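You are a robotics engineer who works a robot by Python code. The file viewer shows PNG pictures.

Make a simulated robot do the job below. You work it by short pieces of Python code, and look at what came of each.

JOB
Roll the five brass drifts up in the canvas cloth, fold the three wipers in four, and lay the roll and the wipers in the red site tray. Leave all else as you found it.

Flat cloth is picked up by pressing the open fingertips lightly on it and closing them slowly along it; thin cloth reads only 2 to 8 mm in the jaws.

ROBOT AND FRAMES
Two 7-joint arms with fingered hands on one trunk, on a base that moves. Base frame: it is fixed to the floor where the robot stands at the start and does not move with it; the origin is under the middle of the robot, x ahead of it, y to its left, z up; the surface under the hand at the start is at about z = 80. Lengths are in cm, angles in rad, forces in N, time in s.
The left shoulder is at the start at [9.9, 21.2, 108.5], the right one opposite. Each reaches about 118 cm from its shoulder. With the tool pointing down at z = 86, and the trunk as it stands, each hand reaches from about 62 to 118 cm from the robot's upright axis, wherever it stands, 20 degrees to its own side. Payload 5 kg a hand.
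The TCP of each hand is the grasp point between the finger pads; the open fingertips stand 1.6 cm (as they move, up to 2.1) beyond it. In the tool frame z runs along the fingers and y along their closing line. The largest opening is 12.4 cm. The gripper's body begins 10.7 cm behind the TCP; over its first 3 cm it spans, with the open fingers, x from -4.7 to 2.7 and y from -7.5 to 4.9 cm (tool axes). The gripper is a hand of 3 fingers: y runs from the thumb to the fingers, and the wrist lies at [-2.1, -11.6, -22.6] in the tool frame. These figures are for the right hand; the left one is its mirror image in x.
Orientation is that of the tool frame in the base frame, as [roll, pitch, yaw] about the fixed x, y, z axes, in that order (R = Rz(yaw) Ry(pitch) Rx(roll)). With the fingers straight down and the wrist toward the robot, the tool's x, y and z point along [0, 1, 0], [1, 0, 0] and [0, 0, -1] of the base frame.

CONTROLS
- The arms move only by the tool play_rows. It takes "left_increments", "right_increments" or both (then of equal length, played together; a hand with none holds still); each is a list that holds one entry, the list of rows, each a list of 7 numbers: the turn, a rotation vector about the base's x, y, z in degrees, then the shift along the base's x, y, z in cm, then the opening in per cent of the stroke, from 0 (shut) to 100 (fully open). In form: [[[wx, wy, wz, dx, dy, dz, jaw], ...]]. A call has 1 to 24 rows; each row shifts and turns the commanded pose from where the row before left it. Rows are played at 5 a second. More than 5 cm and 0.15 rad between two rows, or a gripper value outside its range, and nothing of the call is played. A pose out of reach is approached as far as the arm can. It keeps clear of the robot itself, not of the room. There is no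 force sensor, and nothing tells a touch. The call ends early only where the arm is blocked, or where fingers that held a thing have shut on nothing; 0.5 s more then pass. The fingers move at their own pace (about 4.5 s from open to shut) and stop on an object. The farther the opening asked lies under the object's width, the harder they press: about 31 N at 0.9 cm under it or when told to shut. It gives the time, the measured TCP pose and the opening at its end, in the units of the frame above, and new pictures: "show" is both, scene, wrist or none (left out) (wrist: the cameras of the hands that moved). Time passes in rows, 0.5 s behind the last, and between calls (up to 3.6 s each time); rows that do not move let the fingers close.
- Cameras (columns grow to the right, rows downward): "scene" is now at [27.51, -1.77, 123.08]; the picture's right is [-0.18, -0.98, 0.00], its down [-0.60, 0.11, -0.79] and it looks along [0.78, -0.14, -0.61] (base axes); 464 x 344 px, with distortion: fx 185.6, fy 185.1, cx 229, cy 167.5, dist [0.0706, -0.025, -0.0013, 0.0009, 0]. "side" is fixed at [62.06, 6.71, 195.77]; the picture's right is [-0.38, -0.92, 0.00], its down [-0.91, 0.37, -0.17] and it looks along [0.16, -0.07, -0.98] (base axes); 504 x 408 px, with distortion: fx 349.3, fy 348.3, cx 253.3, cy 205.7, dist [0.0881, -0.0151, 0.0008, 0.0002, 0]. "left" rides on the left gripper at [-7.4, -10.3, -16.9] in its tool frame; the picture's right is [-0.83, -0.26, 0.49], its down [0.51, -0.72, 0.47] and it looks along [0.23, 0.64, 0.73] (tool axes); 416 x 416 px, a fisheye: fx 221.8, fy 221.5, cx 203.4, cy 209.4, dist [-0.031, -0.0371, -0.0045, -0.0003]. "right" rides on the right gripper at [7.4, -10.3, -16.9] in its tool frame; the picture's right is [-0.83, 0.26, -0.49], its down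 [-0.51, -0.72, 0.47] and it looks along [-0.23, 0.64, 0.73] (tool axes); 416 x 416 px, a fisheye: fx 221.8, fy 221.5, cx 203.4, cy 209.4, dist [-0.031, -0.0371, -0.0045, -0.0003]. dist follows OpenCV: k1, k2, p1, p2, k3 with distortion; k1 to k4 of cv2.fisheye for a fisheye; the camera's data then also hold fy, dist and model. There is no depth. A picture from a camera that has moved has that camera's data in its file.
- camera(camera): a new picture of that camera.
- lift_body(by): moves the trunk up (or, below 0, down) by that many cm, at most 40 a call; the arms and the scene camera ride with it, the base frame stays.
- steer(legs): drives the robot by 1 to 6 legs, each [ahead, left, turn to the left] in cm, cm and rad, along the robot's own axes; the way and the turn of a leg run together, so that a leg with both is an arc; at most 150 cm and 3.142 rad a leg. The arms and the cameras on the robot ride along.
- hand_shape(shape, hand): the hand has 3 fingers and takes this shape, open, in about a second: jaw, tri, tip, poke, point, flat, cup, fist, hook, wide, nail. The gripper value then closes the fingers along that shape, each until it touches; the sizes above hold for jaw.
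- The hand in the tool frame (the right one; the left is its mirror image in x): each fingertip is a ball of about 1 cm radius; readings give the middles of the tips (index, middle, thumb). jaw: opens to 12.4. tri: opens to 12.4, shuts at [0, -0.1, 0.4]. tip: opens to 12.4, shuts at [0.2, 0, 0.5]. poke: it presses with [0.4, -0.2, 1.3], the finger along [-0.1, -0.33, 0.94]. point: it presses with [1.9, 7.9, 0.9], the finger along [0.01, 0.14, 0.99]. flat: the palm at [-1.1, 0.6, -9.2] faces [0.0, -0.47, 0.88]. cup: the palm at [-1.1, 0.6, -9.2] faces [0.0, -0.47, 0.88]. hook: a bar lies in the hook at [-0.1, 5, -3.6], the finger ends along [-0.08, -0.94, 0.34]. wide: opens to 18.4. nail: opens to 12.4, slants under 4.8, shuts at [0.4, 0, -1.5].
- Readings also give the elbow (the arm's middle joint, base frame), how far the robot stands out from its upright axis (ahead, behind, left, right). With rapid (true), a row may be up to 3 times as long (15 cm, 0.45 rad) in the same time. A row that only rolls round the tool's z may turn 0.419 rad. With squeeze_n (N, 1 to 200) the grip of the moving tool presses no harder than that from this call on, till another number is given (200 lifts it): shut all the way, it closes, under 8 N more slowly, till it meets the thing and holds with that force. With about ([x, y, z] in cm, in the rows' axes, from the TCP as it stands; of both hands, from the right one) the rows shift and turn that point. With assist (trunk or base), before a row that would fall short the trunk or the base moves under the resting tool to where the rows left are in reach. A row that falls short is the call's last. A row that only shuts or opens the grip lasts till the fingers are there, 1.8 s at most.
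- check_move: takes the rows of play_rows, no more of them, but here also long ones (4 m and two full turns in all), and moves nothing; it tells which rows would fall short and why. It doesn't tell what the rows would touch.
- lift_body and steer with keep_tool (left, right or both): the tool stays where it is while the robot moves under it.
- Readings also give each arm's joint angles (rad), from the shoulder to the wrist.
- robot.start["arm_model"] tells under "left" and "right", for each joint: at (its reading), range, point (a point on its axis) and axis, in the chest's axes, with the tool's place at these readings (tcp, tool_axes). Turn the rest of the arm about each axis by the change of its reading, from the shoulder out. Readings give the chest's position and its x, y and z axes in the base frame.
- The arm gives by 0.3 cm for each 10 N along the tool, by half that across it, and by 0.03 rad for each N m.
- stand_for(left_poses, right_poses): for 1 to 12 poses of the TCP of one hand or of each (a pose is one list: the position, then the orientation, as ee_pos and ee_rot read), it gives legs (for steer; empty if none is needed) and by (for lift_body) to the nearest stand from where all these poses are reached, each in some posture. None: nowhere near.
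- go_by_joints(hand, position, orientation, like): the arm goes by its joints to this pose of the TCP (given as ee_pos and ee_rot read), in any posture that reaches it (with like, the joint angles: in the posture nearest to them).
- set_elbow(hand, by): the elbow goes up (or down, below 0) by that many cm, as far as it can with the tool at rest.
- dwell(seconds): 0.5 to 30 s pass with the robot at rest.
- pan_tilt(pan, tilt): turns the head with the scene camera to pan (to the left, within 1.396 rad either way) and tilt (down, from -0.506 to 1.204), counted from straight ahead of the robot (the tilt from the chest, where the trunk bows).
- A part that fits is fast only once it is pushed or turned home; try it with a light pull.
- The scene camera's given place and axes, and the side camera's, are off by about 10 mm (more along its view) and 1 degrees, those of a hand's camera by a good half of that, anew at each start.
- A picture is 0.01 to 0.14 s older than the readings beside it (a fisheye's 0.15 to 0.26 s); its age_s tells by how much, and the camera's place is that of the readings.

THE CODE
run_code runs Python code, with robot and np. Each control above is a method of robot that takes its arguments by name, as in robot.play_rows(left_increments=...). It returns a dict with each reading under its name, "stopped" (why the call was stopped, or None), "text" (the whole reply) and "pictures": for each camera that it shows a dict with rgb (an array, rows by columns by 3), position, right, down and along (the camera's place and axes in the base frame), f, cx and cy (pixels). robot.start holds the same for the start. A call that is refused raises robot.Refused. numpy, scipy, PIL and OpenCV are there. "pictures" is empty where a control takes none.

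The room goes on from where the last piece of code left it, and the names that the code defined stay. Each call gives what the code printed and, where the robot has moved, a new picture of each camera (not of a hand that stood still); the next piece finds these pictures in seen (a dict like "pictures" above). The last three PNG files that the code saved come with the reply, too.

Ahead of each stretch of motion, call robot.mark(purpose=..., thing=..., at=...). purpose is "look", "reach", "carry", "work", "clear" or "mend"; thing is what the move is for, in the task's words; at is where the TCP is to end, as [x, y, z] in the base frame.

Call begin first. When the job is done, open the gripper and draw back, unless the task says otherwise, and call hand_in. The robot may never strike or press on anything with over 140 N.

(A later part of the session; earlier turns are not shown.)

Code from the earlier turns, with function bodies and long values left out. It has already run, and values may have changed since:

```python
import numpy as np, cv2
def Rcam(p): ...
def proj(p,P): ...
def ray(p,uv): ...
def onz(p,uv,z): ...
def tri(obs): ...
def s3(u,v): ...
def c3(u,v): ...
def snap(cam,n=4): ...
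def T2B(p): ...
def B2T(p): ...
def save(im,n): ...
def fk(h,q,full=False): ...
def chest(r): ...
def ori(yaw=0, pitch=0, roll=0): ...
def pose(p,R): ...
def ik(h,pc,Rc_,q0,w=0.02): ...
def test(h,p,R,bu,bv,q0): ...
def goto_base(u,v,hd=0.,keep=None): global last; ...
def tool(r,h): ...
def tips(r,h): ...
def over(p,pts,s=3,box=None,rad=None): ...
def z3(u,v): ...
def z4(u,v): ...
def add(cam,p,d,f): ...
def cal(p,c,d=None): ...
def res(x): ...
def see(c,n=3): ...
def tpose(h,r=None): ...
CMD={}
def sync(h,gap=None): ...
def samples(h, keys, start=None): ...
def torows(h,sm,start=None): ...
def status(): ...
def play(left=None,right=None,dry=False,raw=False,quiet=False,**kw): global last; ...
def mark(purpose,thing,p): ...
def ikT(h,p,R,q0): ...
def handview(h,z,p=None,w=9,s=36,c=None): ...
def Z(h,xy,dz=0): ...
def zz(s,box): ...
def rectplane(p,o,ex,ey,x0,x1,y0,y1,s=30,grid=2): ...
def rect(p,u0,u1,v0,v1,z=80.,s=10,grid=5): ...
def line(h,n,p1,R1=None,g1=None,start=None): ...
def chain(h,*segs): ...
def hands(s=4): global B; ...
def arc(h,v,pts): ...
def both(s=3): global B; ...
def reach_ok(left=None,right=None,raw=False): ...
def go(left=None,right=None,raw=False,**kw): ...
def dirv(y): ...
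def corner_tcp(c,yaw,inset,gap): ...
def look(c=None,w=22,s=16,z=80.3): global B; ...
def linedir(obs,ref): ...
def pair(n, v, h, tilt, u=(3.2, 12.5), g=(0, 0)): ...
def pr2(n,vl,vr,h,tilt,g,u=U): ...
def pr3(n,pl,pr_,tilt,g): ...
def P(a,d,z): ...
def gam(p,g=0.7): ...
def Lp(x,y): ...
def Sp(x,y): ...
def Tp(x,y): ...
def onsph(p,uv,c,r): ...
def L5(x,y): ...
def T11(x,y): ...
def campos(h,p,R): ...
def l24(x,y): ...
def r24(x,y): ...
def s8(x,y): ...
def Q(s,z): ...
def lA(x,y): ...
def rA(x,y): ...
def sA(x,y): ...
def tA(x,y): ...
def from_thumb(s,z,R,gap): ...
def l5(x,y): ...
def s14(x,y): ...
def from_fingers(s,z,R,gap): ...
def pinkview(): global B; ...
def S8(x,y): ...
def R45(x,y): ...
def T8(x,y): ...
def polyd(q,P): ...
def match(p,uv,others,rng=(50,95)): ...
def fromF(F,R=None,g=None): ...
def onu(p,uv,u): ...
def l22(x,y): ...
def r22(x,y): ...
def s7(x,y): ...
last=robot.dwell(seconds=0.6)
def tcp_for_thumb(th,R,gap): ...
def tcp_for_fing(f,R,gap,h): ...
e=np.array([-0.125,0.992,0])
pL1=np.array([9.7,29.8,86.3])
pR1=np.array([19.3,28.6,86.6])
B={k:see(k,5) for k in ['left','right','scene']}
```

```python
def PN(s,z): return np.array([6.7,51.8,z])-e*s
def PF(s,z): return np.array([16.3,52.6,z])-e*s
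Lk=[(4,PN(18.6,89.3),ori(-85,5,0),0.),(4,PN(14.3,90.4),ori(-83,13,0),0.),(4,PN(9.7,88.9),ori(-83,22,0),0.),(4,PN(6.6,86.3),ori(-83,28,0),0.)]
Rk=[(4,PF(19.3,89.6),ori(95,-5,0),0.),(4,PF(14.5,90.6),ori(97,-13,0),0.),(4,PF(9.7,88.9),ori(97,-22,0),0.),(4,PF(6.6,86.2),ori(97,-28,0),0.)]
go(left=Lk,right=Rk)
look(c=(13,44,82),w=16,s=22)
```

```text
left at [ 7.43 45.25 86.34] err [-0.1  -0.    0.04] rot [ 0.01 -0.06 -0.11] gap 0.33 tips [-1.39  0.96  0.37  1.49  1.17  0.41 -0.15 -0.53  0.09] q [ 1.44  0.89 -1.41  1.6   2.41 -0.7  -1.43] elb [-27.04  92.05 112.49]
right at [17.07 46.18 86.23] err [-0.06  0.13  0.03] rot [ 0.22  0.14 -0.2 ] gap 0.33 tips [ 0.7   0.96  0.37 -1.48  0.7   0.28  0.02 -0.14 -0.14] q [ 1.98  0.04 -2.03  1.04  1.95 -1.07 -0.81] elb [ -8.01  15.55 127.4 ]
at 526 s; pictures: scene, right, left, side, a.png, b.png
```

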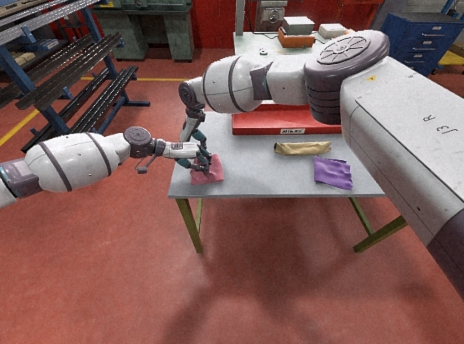

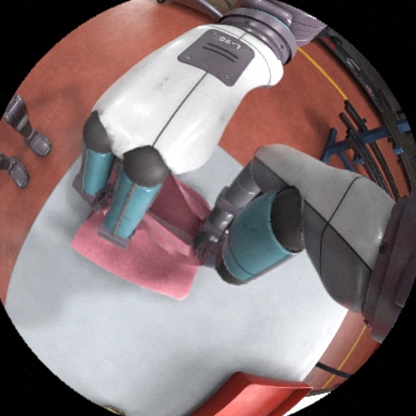

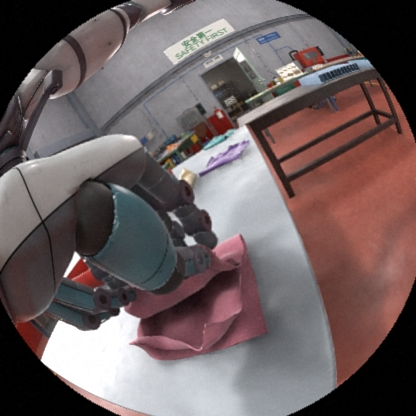

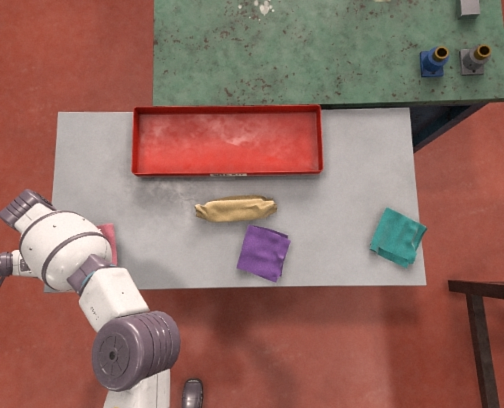

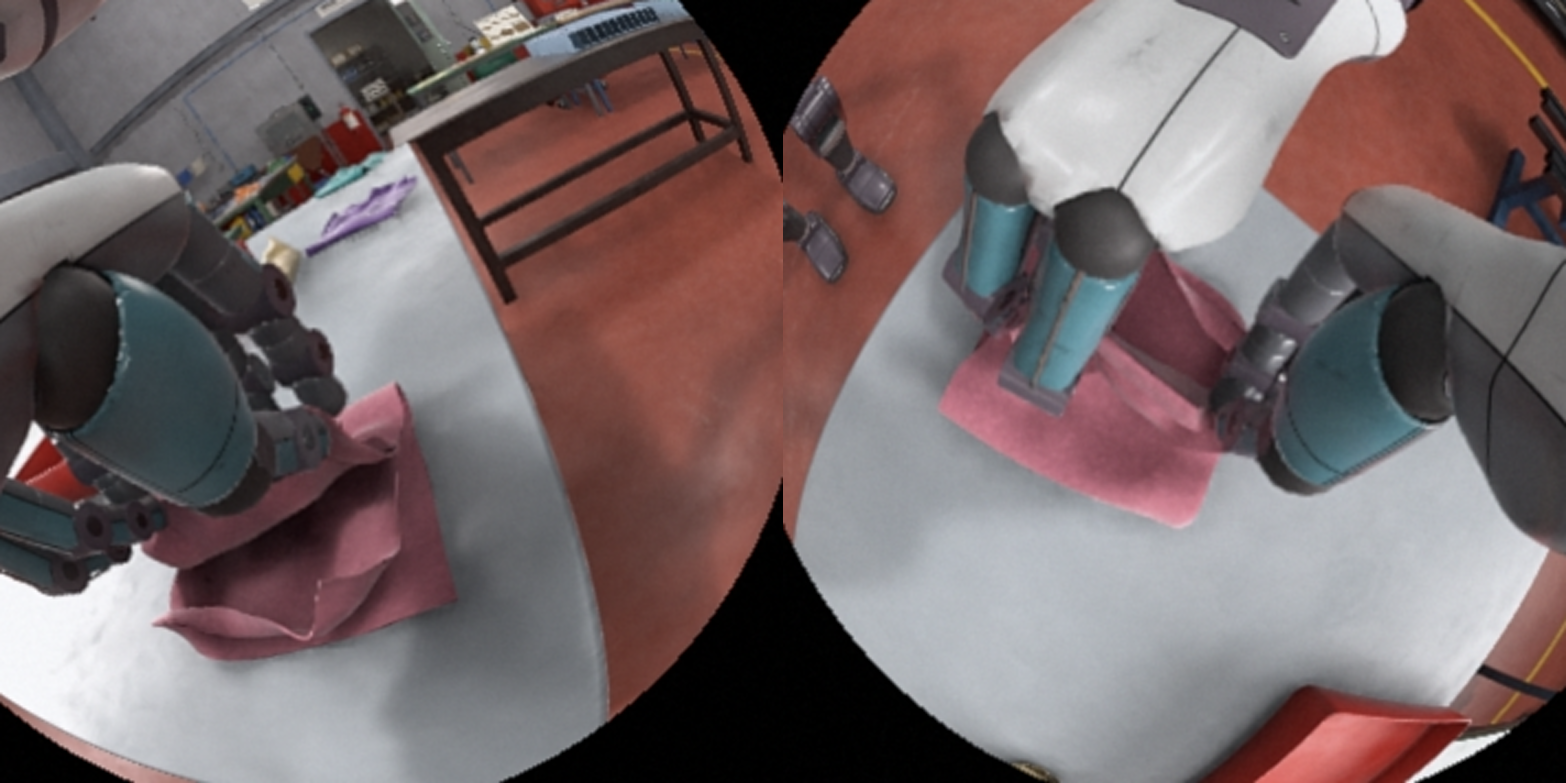

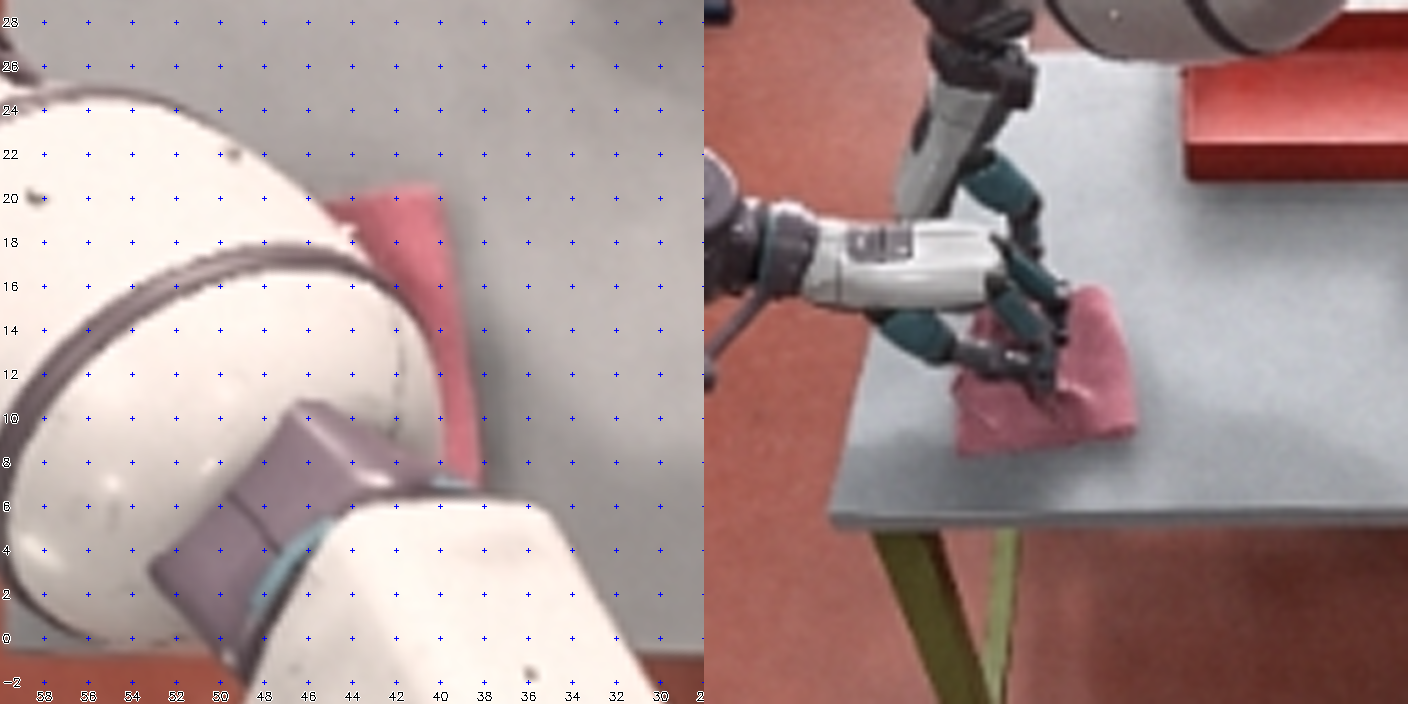

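```python
B={k:see(k,5) for k in ['left','right','scene']}
save(np.hstack([rect(gam(B['left'],.7),0,24,34,58,z=80.3,s=28,grid=2),rect(gam(B['right'],.8),0,24,34,58,z=80.8,s=28,grid=2),rect(gam(B['scene'],.8),0,24,34,58,z=80.3,s=28,grid=2)]),'a.png')
save(np.hstack([over(gam(B['left'],0.7),[],6,(115,220,280,370)),over(gam(B['right'],0.7),[],6,(60,160,235,310))]),'b.png')
print(B2T(tips(last,'left')).round(1),B2T(tips(last,'right')).round(1))
```

```text
[[ 6.2 44.1 86.5]
 [ 9.1 44.2 86.5]
 [ 7.2 45.7 86. ]] [[16.3 46.8 85.5]
 [18.5 46.8 85.7]
 [17.1 46.1 86.4]]
at 526 s; pictures: none, as the robot has not moved
```

View a.png

```text
The path a.png is not an absolute path, it should start with `/`. Maybe you meant /a.png?
```

```python
import os; print(os.getcwd())
save(np.hstack([rect(gam(B['left'],.7),0,24,34,58,z=80.3,s=26,grid=2),rect(gam(B['right'],.8),0,24,34,58,z=80.8,s=26,grid=2),rect(gam(B['scene'],.8),0,24,34,58,z=80.3,s=26,grid=2)]),'d.png')
save(np.hstack([over(gam(B['left'],0.7),[],5,(115,220,280,370)),over(gam(B['right'],0.7),[],5,(60,160,235,310))]),'e.png')
```

```text
/workdir/runs/start0
at 526 s; pictures: d.png, e.png
```

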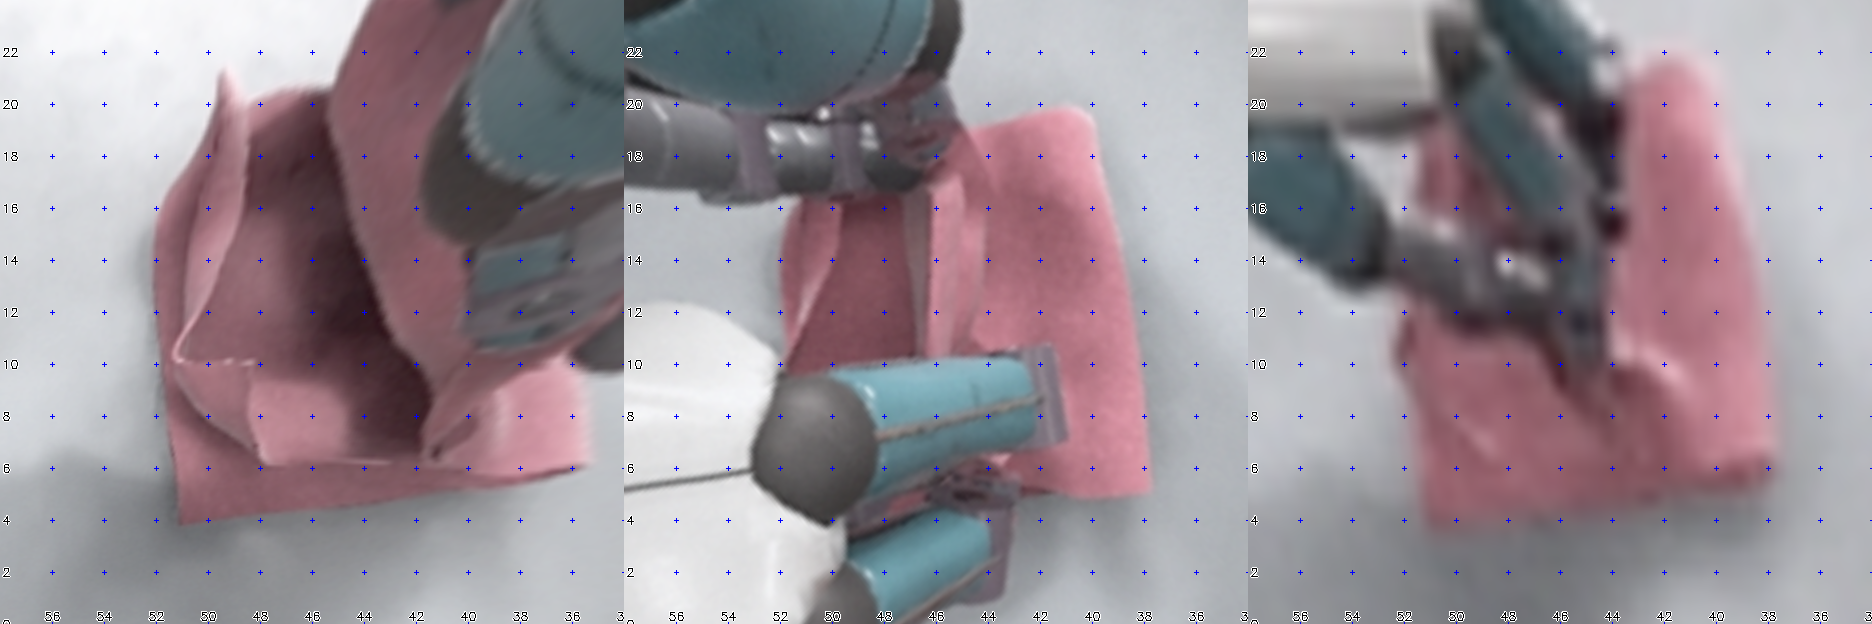

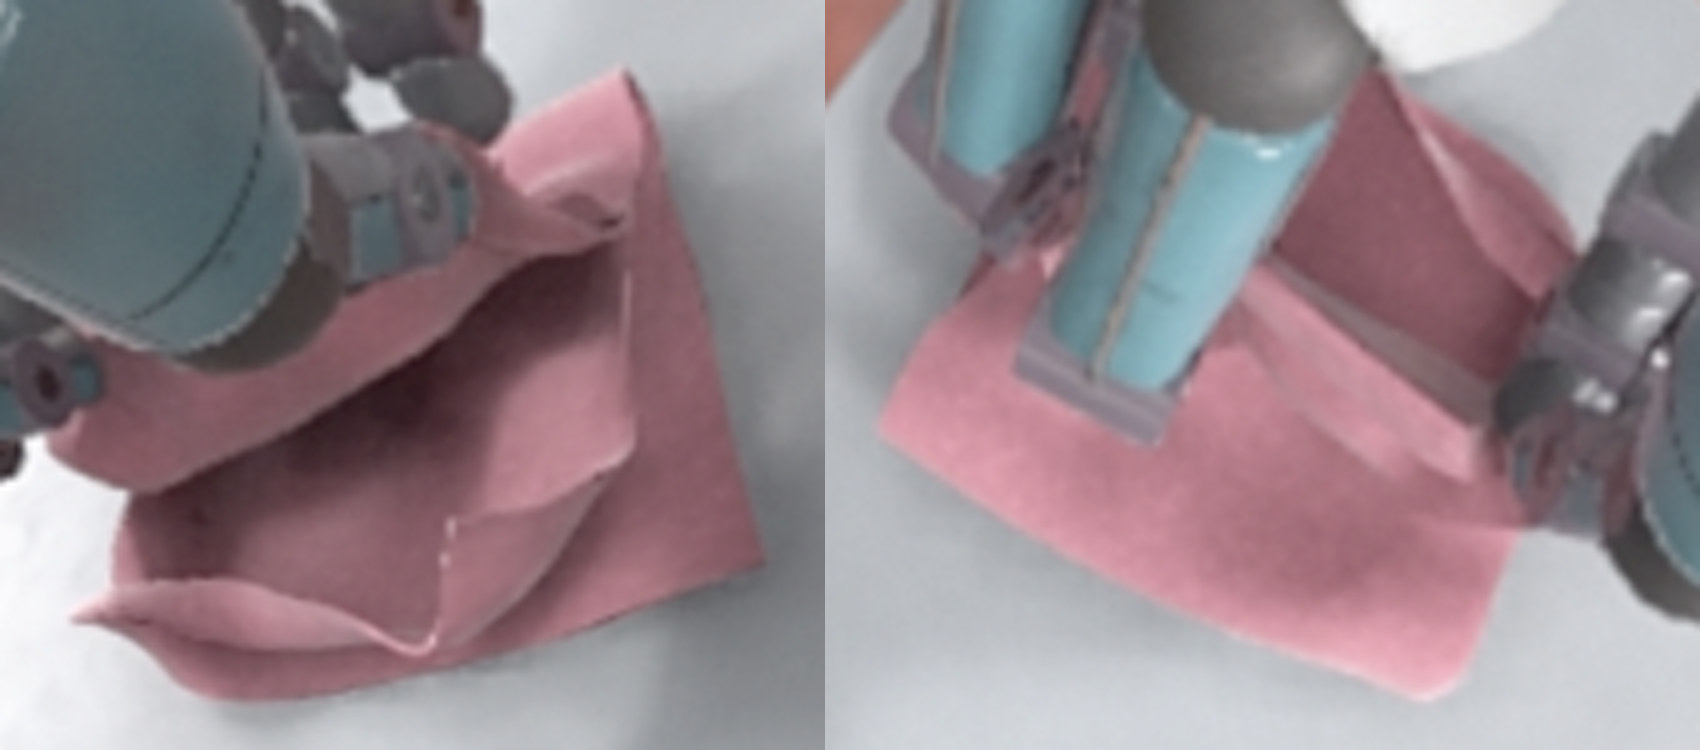

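```python
Lk=chain('left',(5,np.array([7.1,48.0,84.1]),ori(-83,33,0),0.),(5,np.array([7.0,48.7,84.8]),ori(-83,35,0),2.8))
Rk=chain('right',(5,np.array([16.7,49.4,84.2]),ori(97,-33,0),0.),(5,np.array([16.6,50.1,85.1]),ori(97,-35,0),2.8))
go(left=Lk,right=Rk,raw=True)
B={k:see(k,3) for k in ['left','right','scene']}
save(np.hstack([over(gam(B['left'],0.7),[],5,(115,200,280,350)),over(gam(B['right'],0.7),[],5,(60,180,235,330))]),'a.png')
save(over(gam(B['scene'],0.8),[],12,(165,135,245,195)),'b.png')
```

```text
left at [ 6.87 48.66 84.84] err [-0.13 -0.04  0.04] rot [-0.21 -0.03 -0.05] gap 2.51 tips [-0.86  2.29  0.48  1.64  2.31  0.44  0.07 -2.47  0.36] q [ 1.24  0.91 -1.2   1.54  2.51 -0.82 -1.6 ] elb [-30.67  92.59 108.3 ]
right at [16.62 50.19 85.06] err [ 0.02  0.09 -0.04] rot [ 0.41  0.05 -0.08] gap 2.55 tips [ 0.88  2.35  0.52 -1.61  2.39  0.46 -0.01 -2.45  0.38] q [ 1.87 -0.07 -1.88  0.9   1.71 -1.24 -0.74] elb [ -8.84  21.   122.7 ]
at 528 s; pictures: scene, right, left, side, a.png, b.png
```

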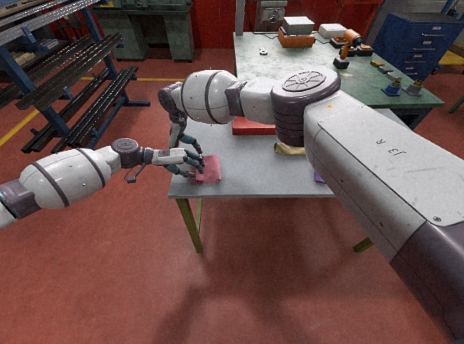

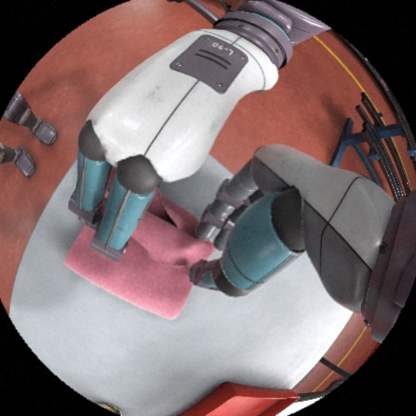

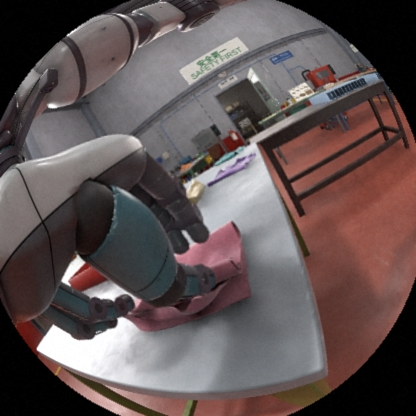

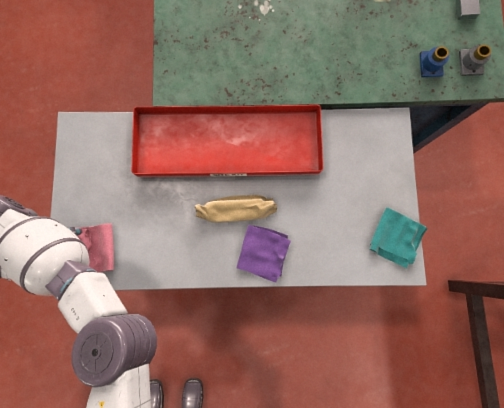

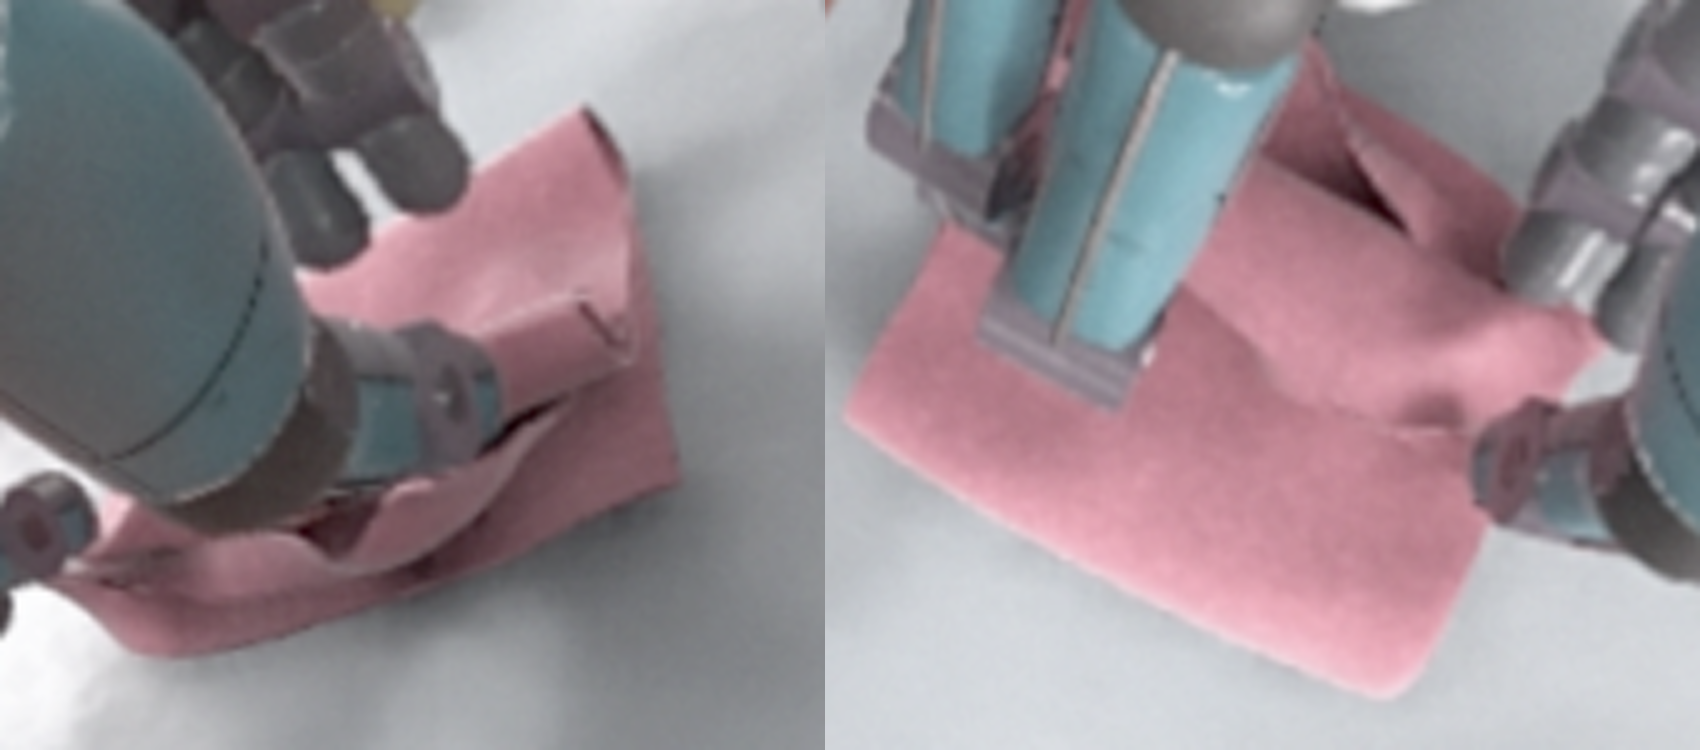

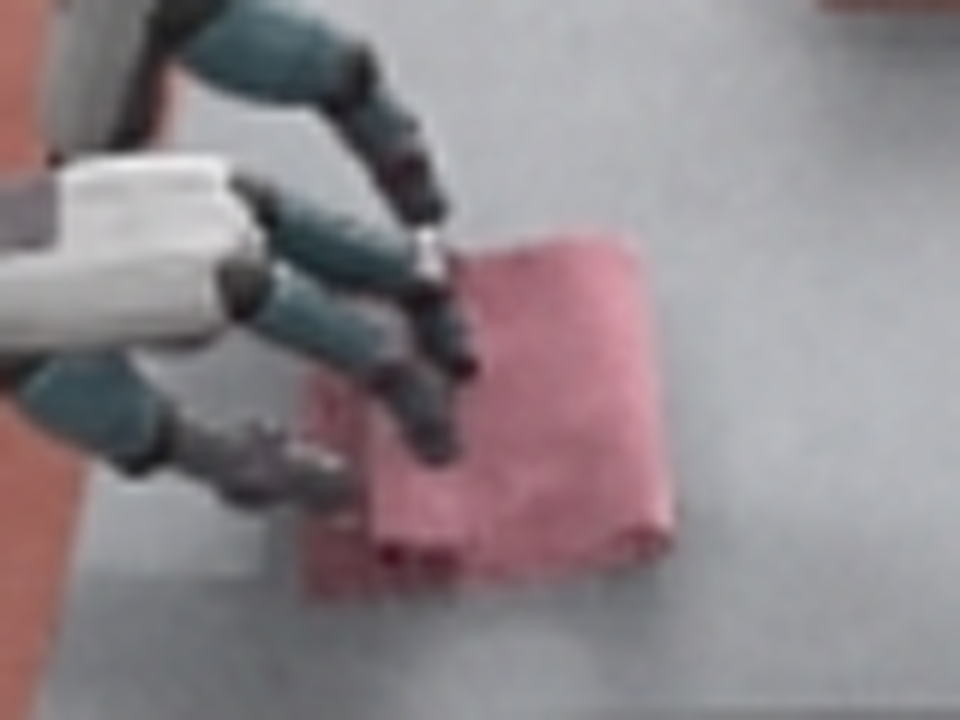

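```python
mark('clear','pink wiper',(7.5,47,89))
go(left=[(3,np.array([6.9,49.6,87.3]),ori(-83,30,0),2.8),(6,np.array([7.6,46,89.]),ori(-83,4,0),2.8)],
   right=[(3,np.array([16.5,51,87.6]),ori(97,-30,0),2.8),(6,np.array([17.0,47.2,89.]),ori(97,-4,0),2.8)])
B={k:see(k,4) for k in ['left','right','scene','side']}
save(np.hstack([over(gam(B['left'],0.7),[],5,(115,220,290,390)),over(gam(B['right'],0.7),[],5,(60,170,235,340))]),'d.png')
save(np.hstack([rect(gam(B['left'],.7),0,24,34,58,z=81,s=26,grid=2),rect(gam(B['right'],.8),0,24,34,58,z=81,s=26,grid=2),rect(gam(B['scene'],.8),0,24,34,58,z=81,s=26,grid=2)]),'e.png')
```

```text
left at [ 7.49 45.75 89.05] err [-0.11 -0.25  0.05] rot [-0.24  0.2   0.01] gap 2.55 tips [-0.86  2.29  0.48  1.64  2.31  0.44  0.07 -2.47  0.36] q [ 1.71  0.84 -1.59  1.7   1.88 -0.82 -0.81] elb [-22.23  90.19 119.68]
right at [17.09 47.17 89.04] err [ 0.09 -0.03  0.04] rot [0.01 0.   0.15] gap 2.6 tips [ 0.88  2.35  0.52 -1.61  2.39  0.46  0.08 -2.53  0.35] q [ 1.74  0.26 -1.53  1.14  1.84 -1.09 -0.95] elb [-10.05   5.95 117.9 ]
at 531 s; pictures: scene, right, left, side, d.png, e.png
```

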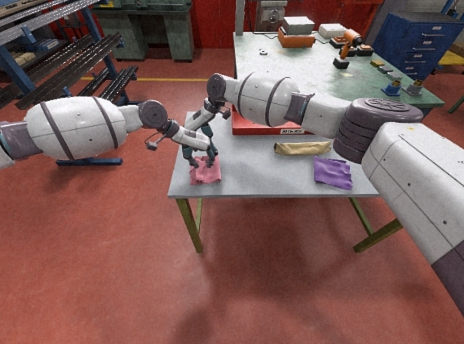

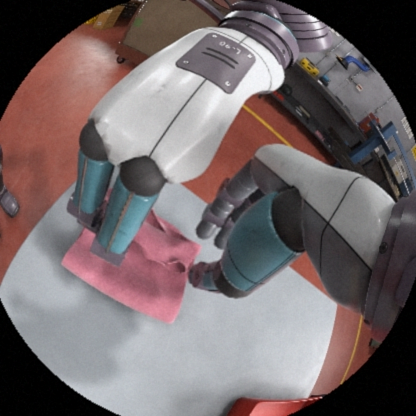

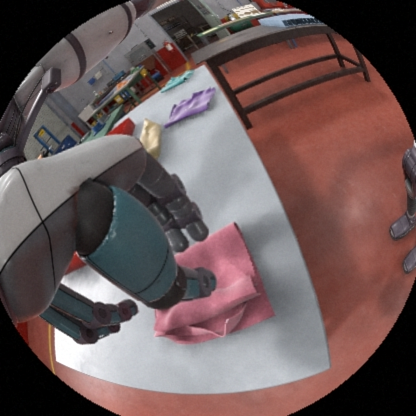

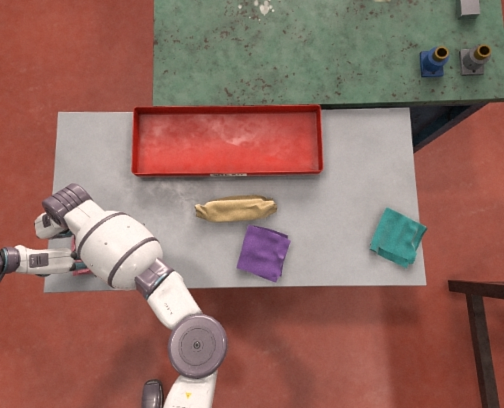

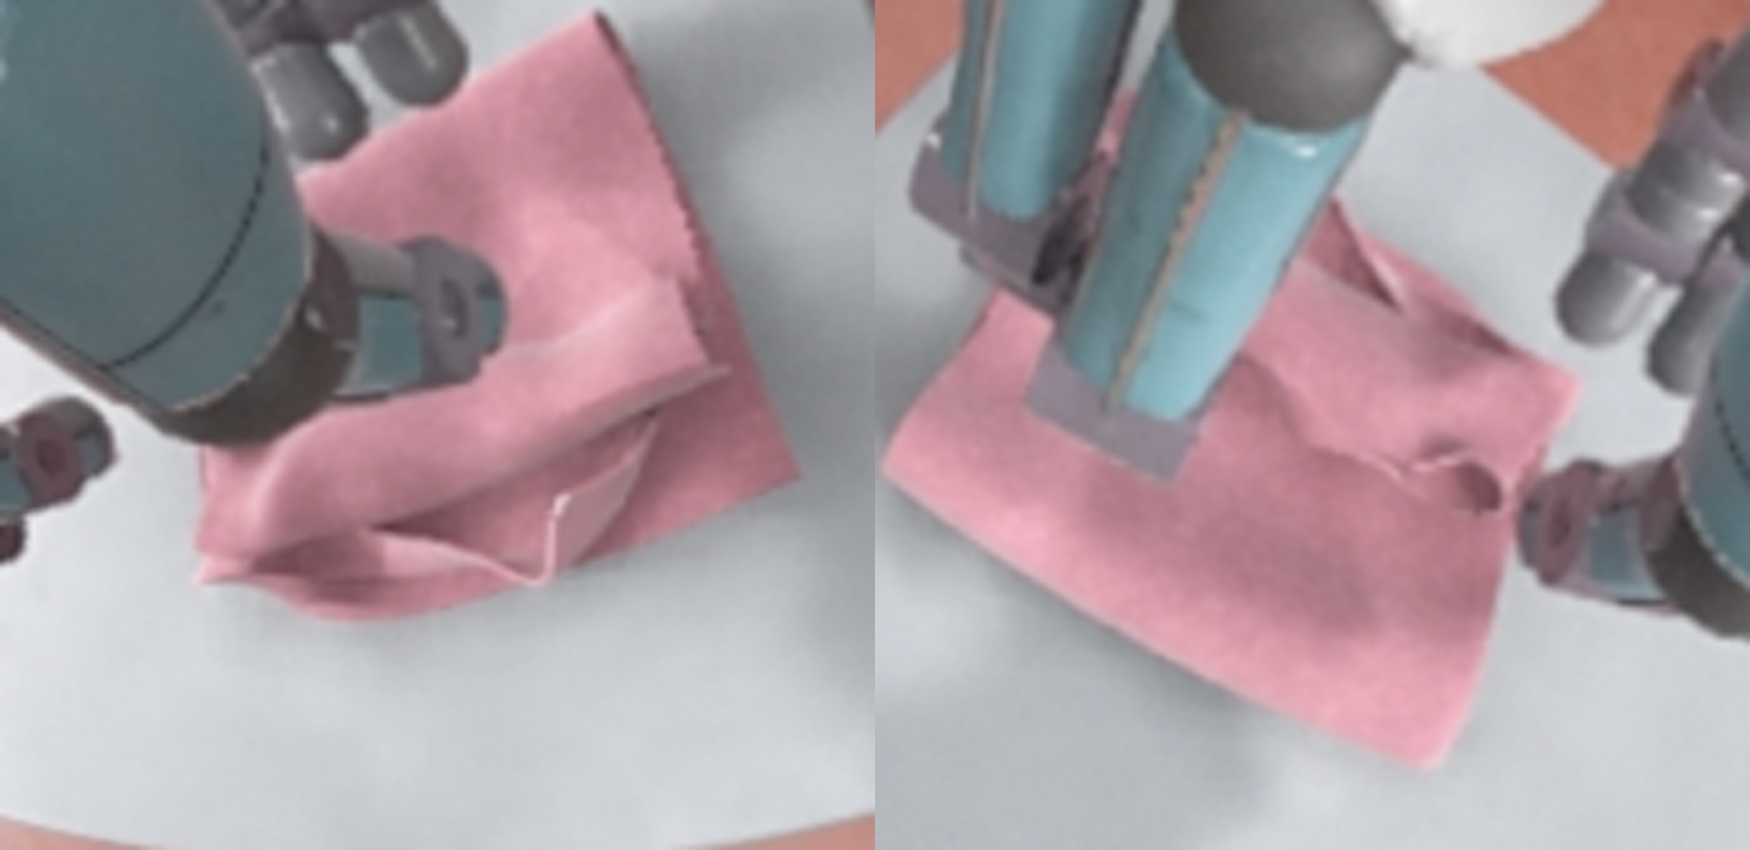

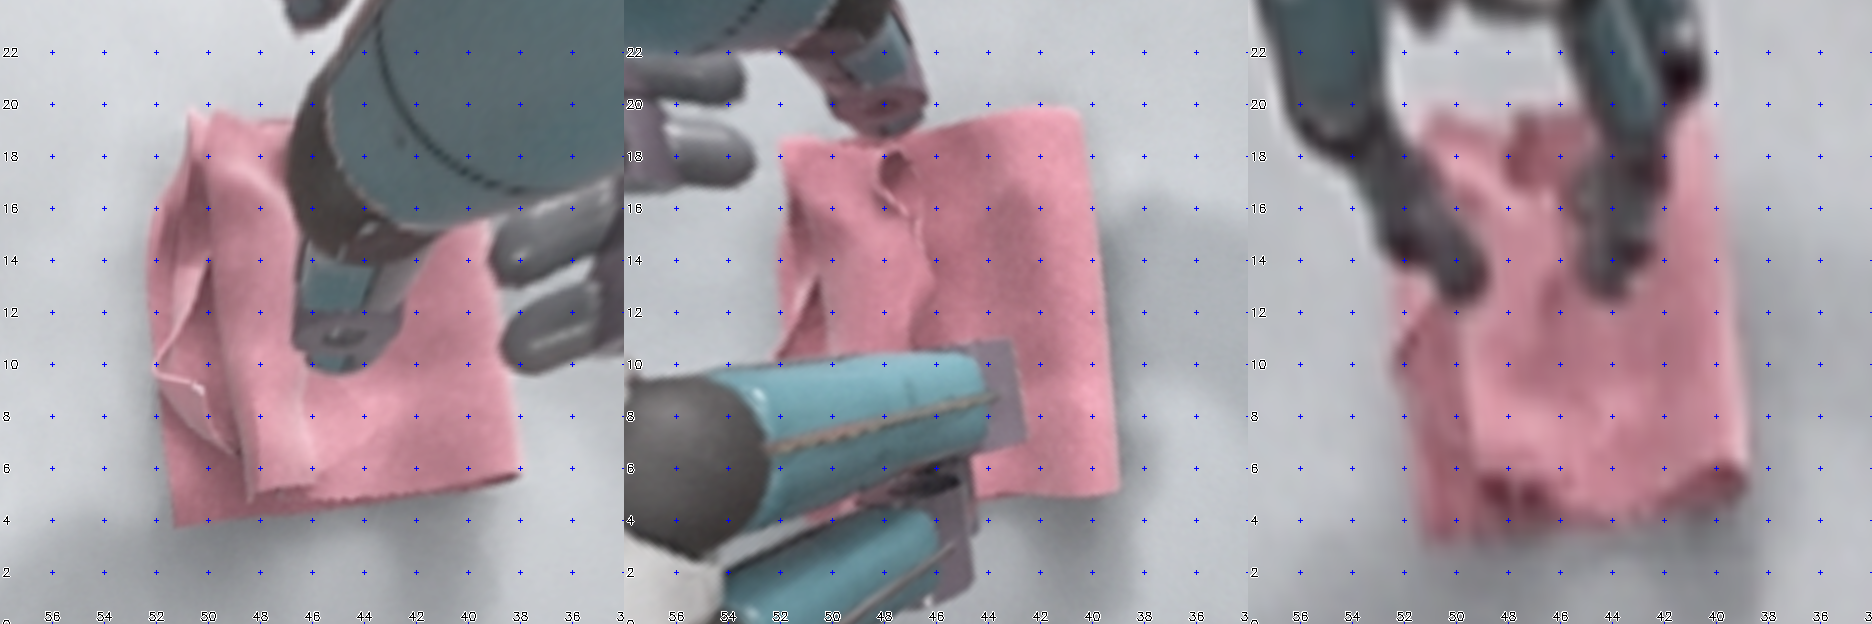

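```python
RLs=ori(-83,-3.5,0); RRs=ori(97,3.5,0)
sL=np.array([7.9,42.3,82.1]); sR=np.array([17.1,43.4,81.7])
mark('work','pink wiper',sL+e*5)
Lk=chain('left',(4,sL+np.array([0,0,2.5]),RLs,0.2),(4,sL,RLs,0.2),(1,None,None,None))
Rk=chain('right',(4,sR+np.array([0,0,2.8]),RRs,0.2),(4,sR,RRs,0.2),(1,None,None,None))
go(left=Lk,right=Rk,raw=True)
Lk=chain('left',(18,sL+e*4.8+np.array([0,0,.3]),RLs,9.8),(1,None,None,None))
Rk=chain('right',(18,sR+e*4.8+np.array([0,0,.3]),RRs,9.8),(1,None,None,None))
go(left=Lk,right=Rk,raw=True)
B={k:see(k,3) for k in ['left','right','scene']}
save(np.hstack([over(gam(B['left'],0.7),[],5,(95,200,290,380)),over(gam(B['right'],0.7),[],5,(60,150,235,330))]),'d.png')
save(over(gam(B['scene'],0.8),[],12,(165,135,245,195)),'e.png')
```

```text
left at [ 7.8  42.2  82.25] err [-0.1  -0.1   0.15] rot [-0.2  -0.02  0.12] gap 0.0 tips [-0.96  0.42  0.53  1.24 -0.16  0.36 -0.13 -0.43  0.42] q [ 1.72  0.71 -1.7   1.62  1.72 -0.79 -0.68] elb [-18.3   85.29 118.39]
right at [17.14 43.46 81.74] err [0.04 0.06 0.04] rot [ 0.1  -0.1   0.26] gap 0.0 tips [ 0.92  0.54  0.48 -1.71 -0.09  0.28 -0.1  -0.4   0.23] q [ 1.61  0.32 -1.48  1.09  1.93 -1.02 -1.16] elb [-12.43   2.96 112.3 ]
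left at [ 7.25 47.01 82.53] err [-0.05 -0.05  0.13] rot [-0.2  -0.02  0.01] gap 8.32 tips [-0.92  5.18  0.53  1.59  5.25  0.48 -0.02 -5.23  0.31] q [ 1.71  0.79 -1.69  1.65  1.77 -0.81 -0.75] elb [-20.7   88.43 118.79]
right at [16.58 48.25 82.1 ] err [0.08 0.09 0.1 ] rot [ 0.1  -0.1   0.26] gap 9.42 tips [ 0.88  5.46  0.51 -1.61  5.61  0.54  0.06 -6.48  0.22] q [ 1.61  0.25 -1.48  1.07  1.89 -1.   -1.11] elb [-11.7    6.06 112.09]
at 539 s; pictures: scene, right, left, side, d.png, e.png
```

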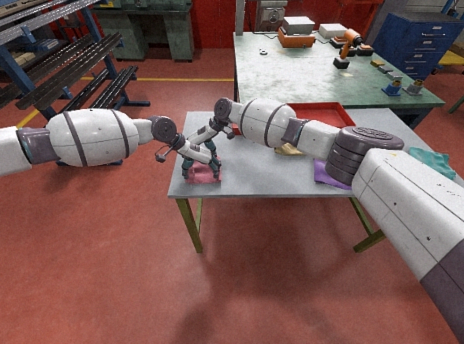

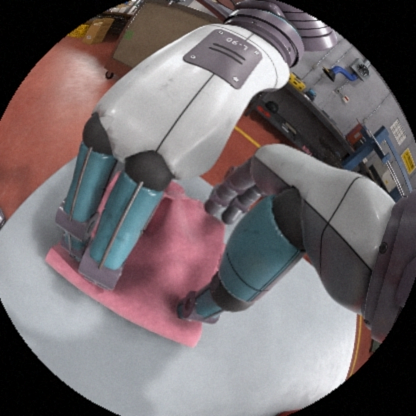

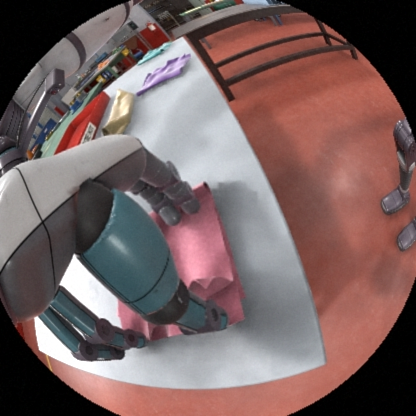

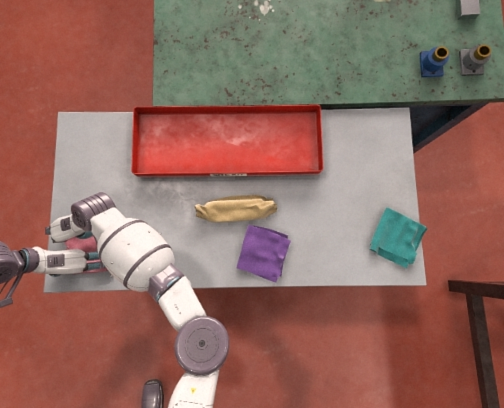

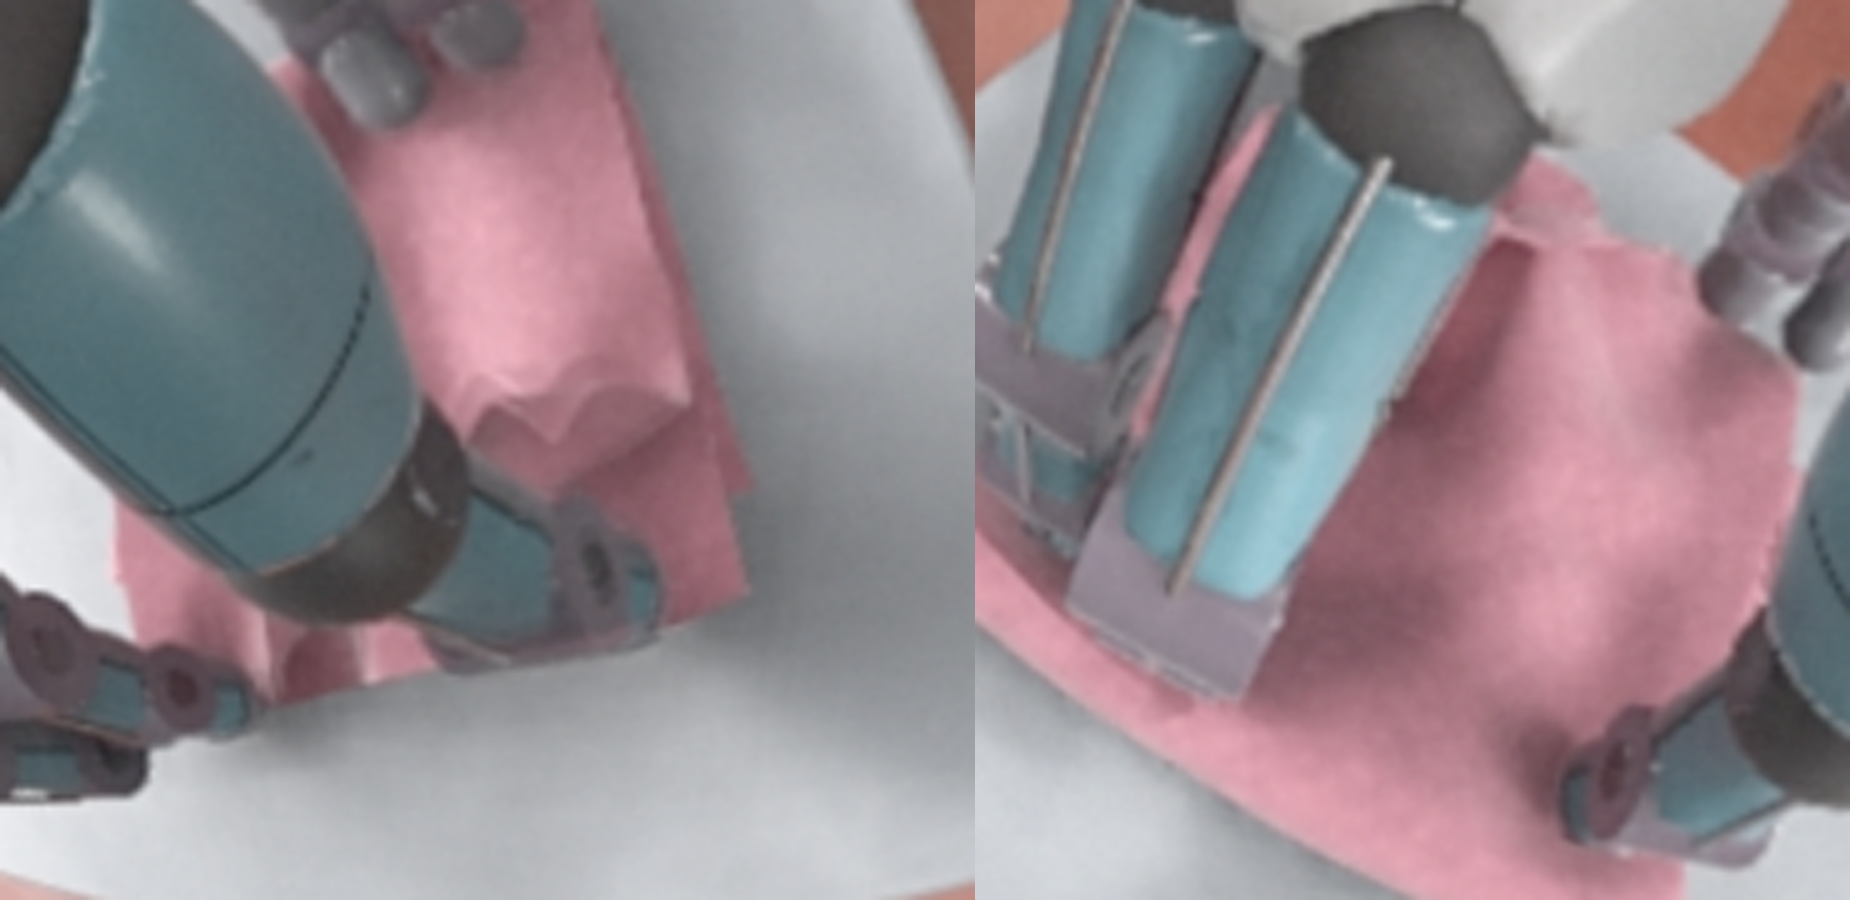

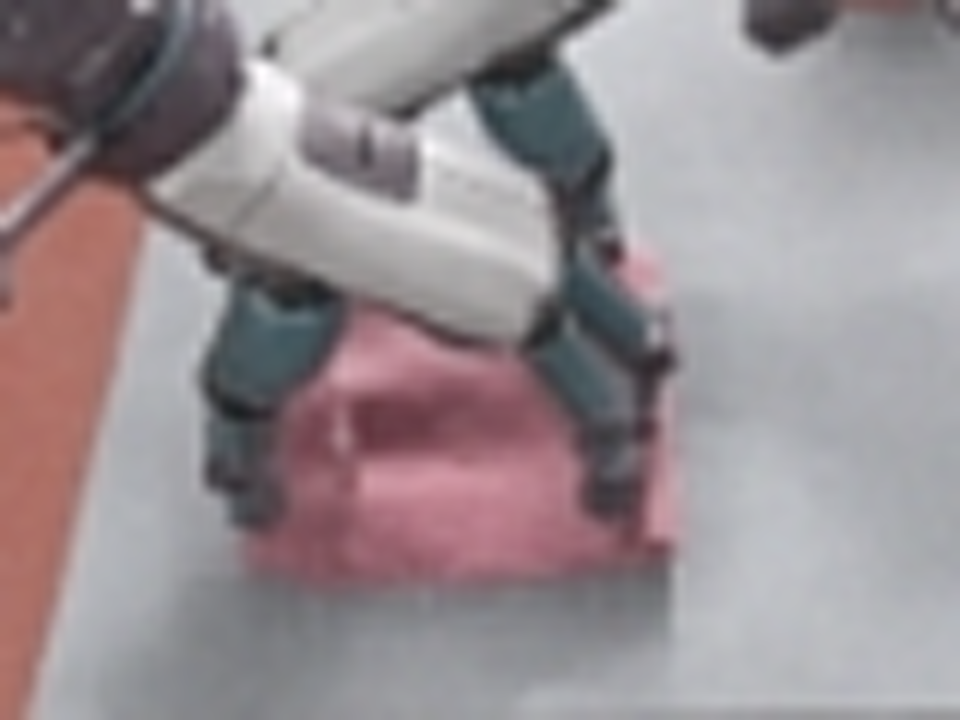

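```python
mark('clear','pink wiper',(7.3,47,89))
go(left=[(6,CMD['left'][0]+np.array([0,0,6.5]),None,9.0)],right=[(6,CMD['right'][0]+np.array([0,0,7]),None,9.4)])
B={k:see(k,4) for k in ['left','right','scene','side']}
save(np.hstack([over(gam(B['left'],0.7),[],5,(125,200,300,370)),over(gam(B['right'],0.7),[],5,(50,170,225,340))]),'a.png')
save(np.hstack([rect(gam(B['left'],.7),0,24,34,58,z=81,s=26,grid=2),rect(gam(B['right'],.8),0,24,34,58,z=81,s=26,grid=2),rect(gam(B['scene'],.8),0,24,34,58,z=81,s=26,grid=2)]),'b.png')
```

```text
STOPPED stopped in row 4 (left hand): the held thing left the tool; the commanded pose is now the measured one
time: 540.3
left_ee_pos: [82.22, 55.3, 86.88]
left_ee_rot: [-3.084, 0.0, -0.248]
left_finger_gap: 8.84
left_shape: jaw
left_fingertips: [[-0.79, 5.4, 0.51], [1.57, 5.43, 0.48], [0.12, -5.57, 0.43]]
left_joint angles: [1.752, 0.813, -1.662, 1.693, 1.77, -0.86, -0.712]
left_elbow: [71.3, 104.8, 120.61]
right_ee_pos: [91.5, 53.08, 86.78]
right_ee_rot: [3.079, 0.004, 2.895]
right_finger_gap: 9.2
right_shape: jaw
right_fingertips: [[0.84, 5.66, 0.47], [-1.59, 5.74, 0.42], [0.0, -5.78, 0.29]]
right_joint angles: [1.66, 0.272, -1.471, 1.127, 1.897, -1.028, -1.051]
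right_elbow: [49.91, 22.9, 114.51]
left joints allow a turn about the tool's z of: [1.396, -2.793]
right joints allow a turn about the tool's z of: [1.396, -1.222]
trunk travel left (down, up): [-47.6, 8.8]
robot x, y, heading: [14.22, 69.99, -0.378]
stands out: [89.0, 26.0, 62.0, 39.0]
chest position: [17.72, 68.6, 129.32]
chest axes: [[0.8566, -0.34, -0.3882], [0.3689, 0.9295, 0.0], [0.3608, -0.1432, 0.9216]]
head pan, tilt: [0.002, 0.848]
stopped in row 4 (left hand): the held thing left the tool; the commanded pose is now the measured one
left at [ 7.11 47.01 86.88] err [-0.19 -0.06 -2.02] rot [-0.2  -0.02  0.12] gap 8.84 tips [-0.79  5.4   0.51  1.57  5.43  0.48  0.12 -5.57  0.43] q [ 1.75  0.81 -1.66  1.69  1.77 -0.86 -0.71] elb [-21.07  89.14 120.61]
right at [16.56 48.31 86.78] err [ 0.06  0.15 -2.22] rot [ 0.11 -0.22  0.2 ] gap 9.2 tips [ 0.84  5.66  0.47 -1.59  5.74  0.42  0.   -5.78  0.29] q [ 1.66  0.27 -1.47  1.13  1.9  -1.03 -1.05] elb [-11.2    5.07 114.51]
Traceback (most recent call last):
  File "code184", line 3, in <module>
    go(left=[(6,CMD['left'][0]+np.array([0,0,6.5]),None,9.0)],right=[(6,CMD['right'][0]+np.array([0,0,7]),None,9.4)])
    ~~^^^^^^^^^^^^^^^^^^^^^^^^^^^^^^^^^^^^^^^^^^^^^^^^^^^^^^^^^^^^^^^^^^^^^^^^^^^^^^^^^^^^^^^^^^^^^^^^^^^^^^^^^^^^^^^
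  File "code55", line 14, in go
    return play(left=left,right=right,raw=raw,**kw)
  File "code10", line 57, in play
    raise RuntimeError('stopped')
RuntimeError: stopped
at 540 s; pictures: scene, right, left, side
```

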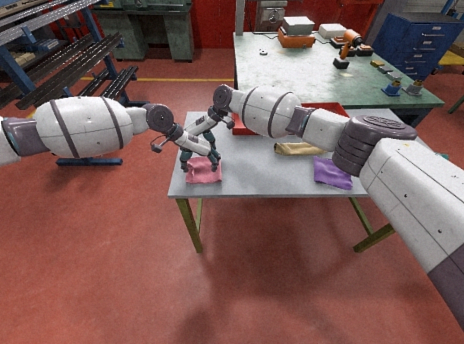

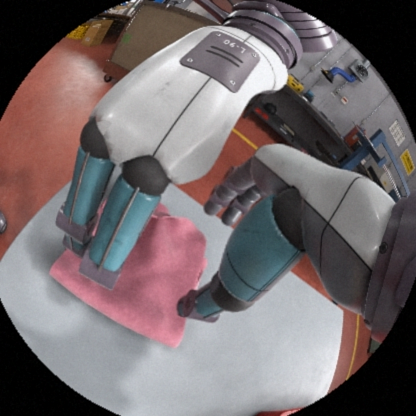

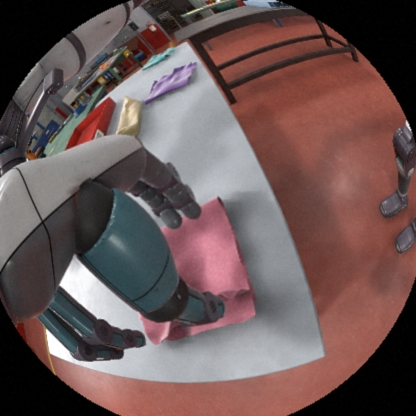

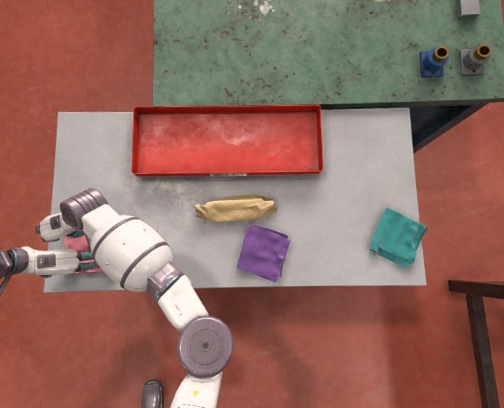

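```python
B={k:see(k,4) for k in ['left','right','scene','side']}
save(np.hstack([over(gam(B['left'],0.7),[],5,(125,185,300,355)),over(gam(B['right'],0.7),[],5,(40,185,225,355))]),'d.png')
save(np.hstack([rect(gam(B['left'],.7),0,24,34,58,z=81,s=26,grid=2),rect(gam(B['right'],.8),0,24,34,58,z=81,s=26,grid=2),rect(gam(B['scene'],.8),0,24,34,58,z=81,s=26,grid=2)]),'e.png')
```

```text
at 540 s; pictures: d.png, e.png
```

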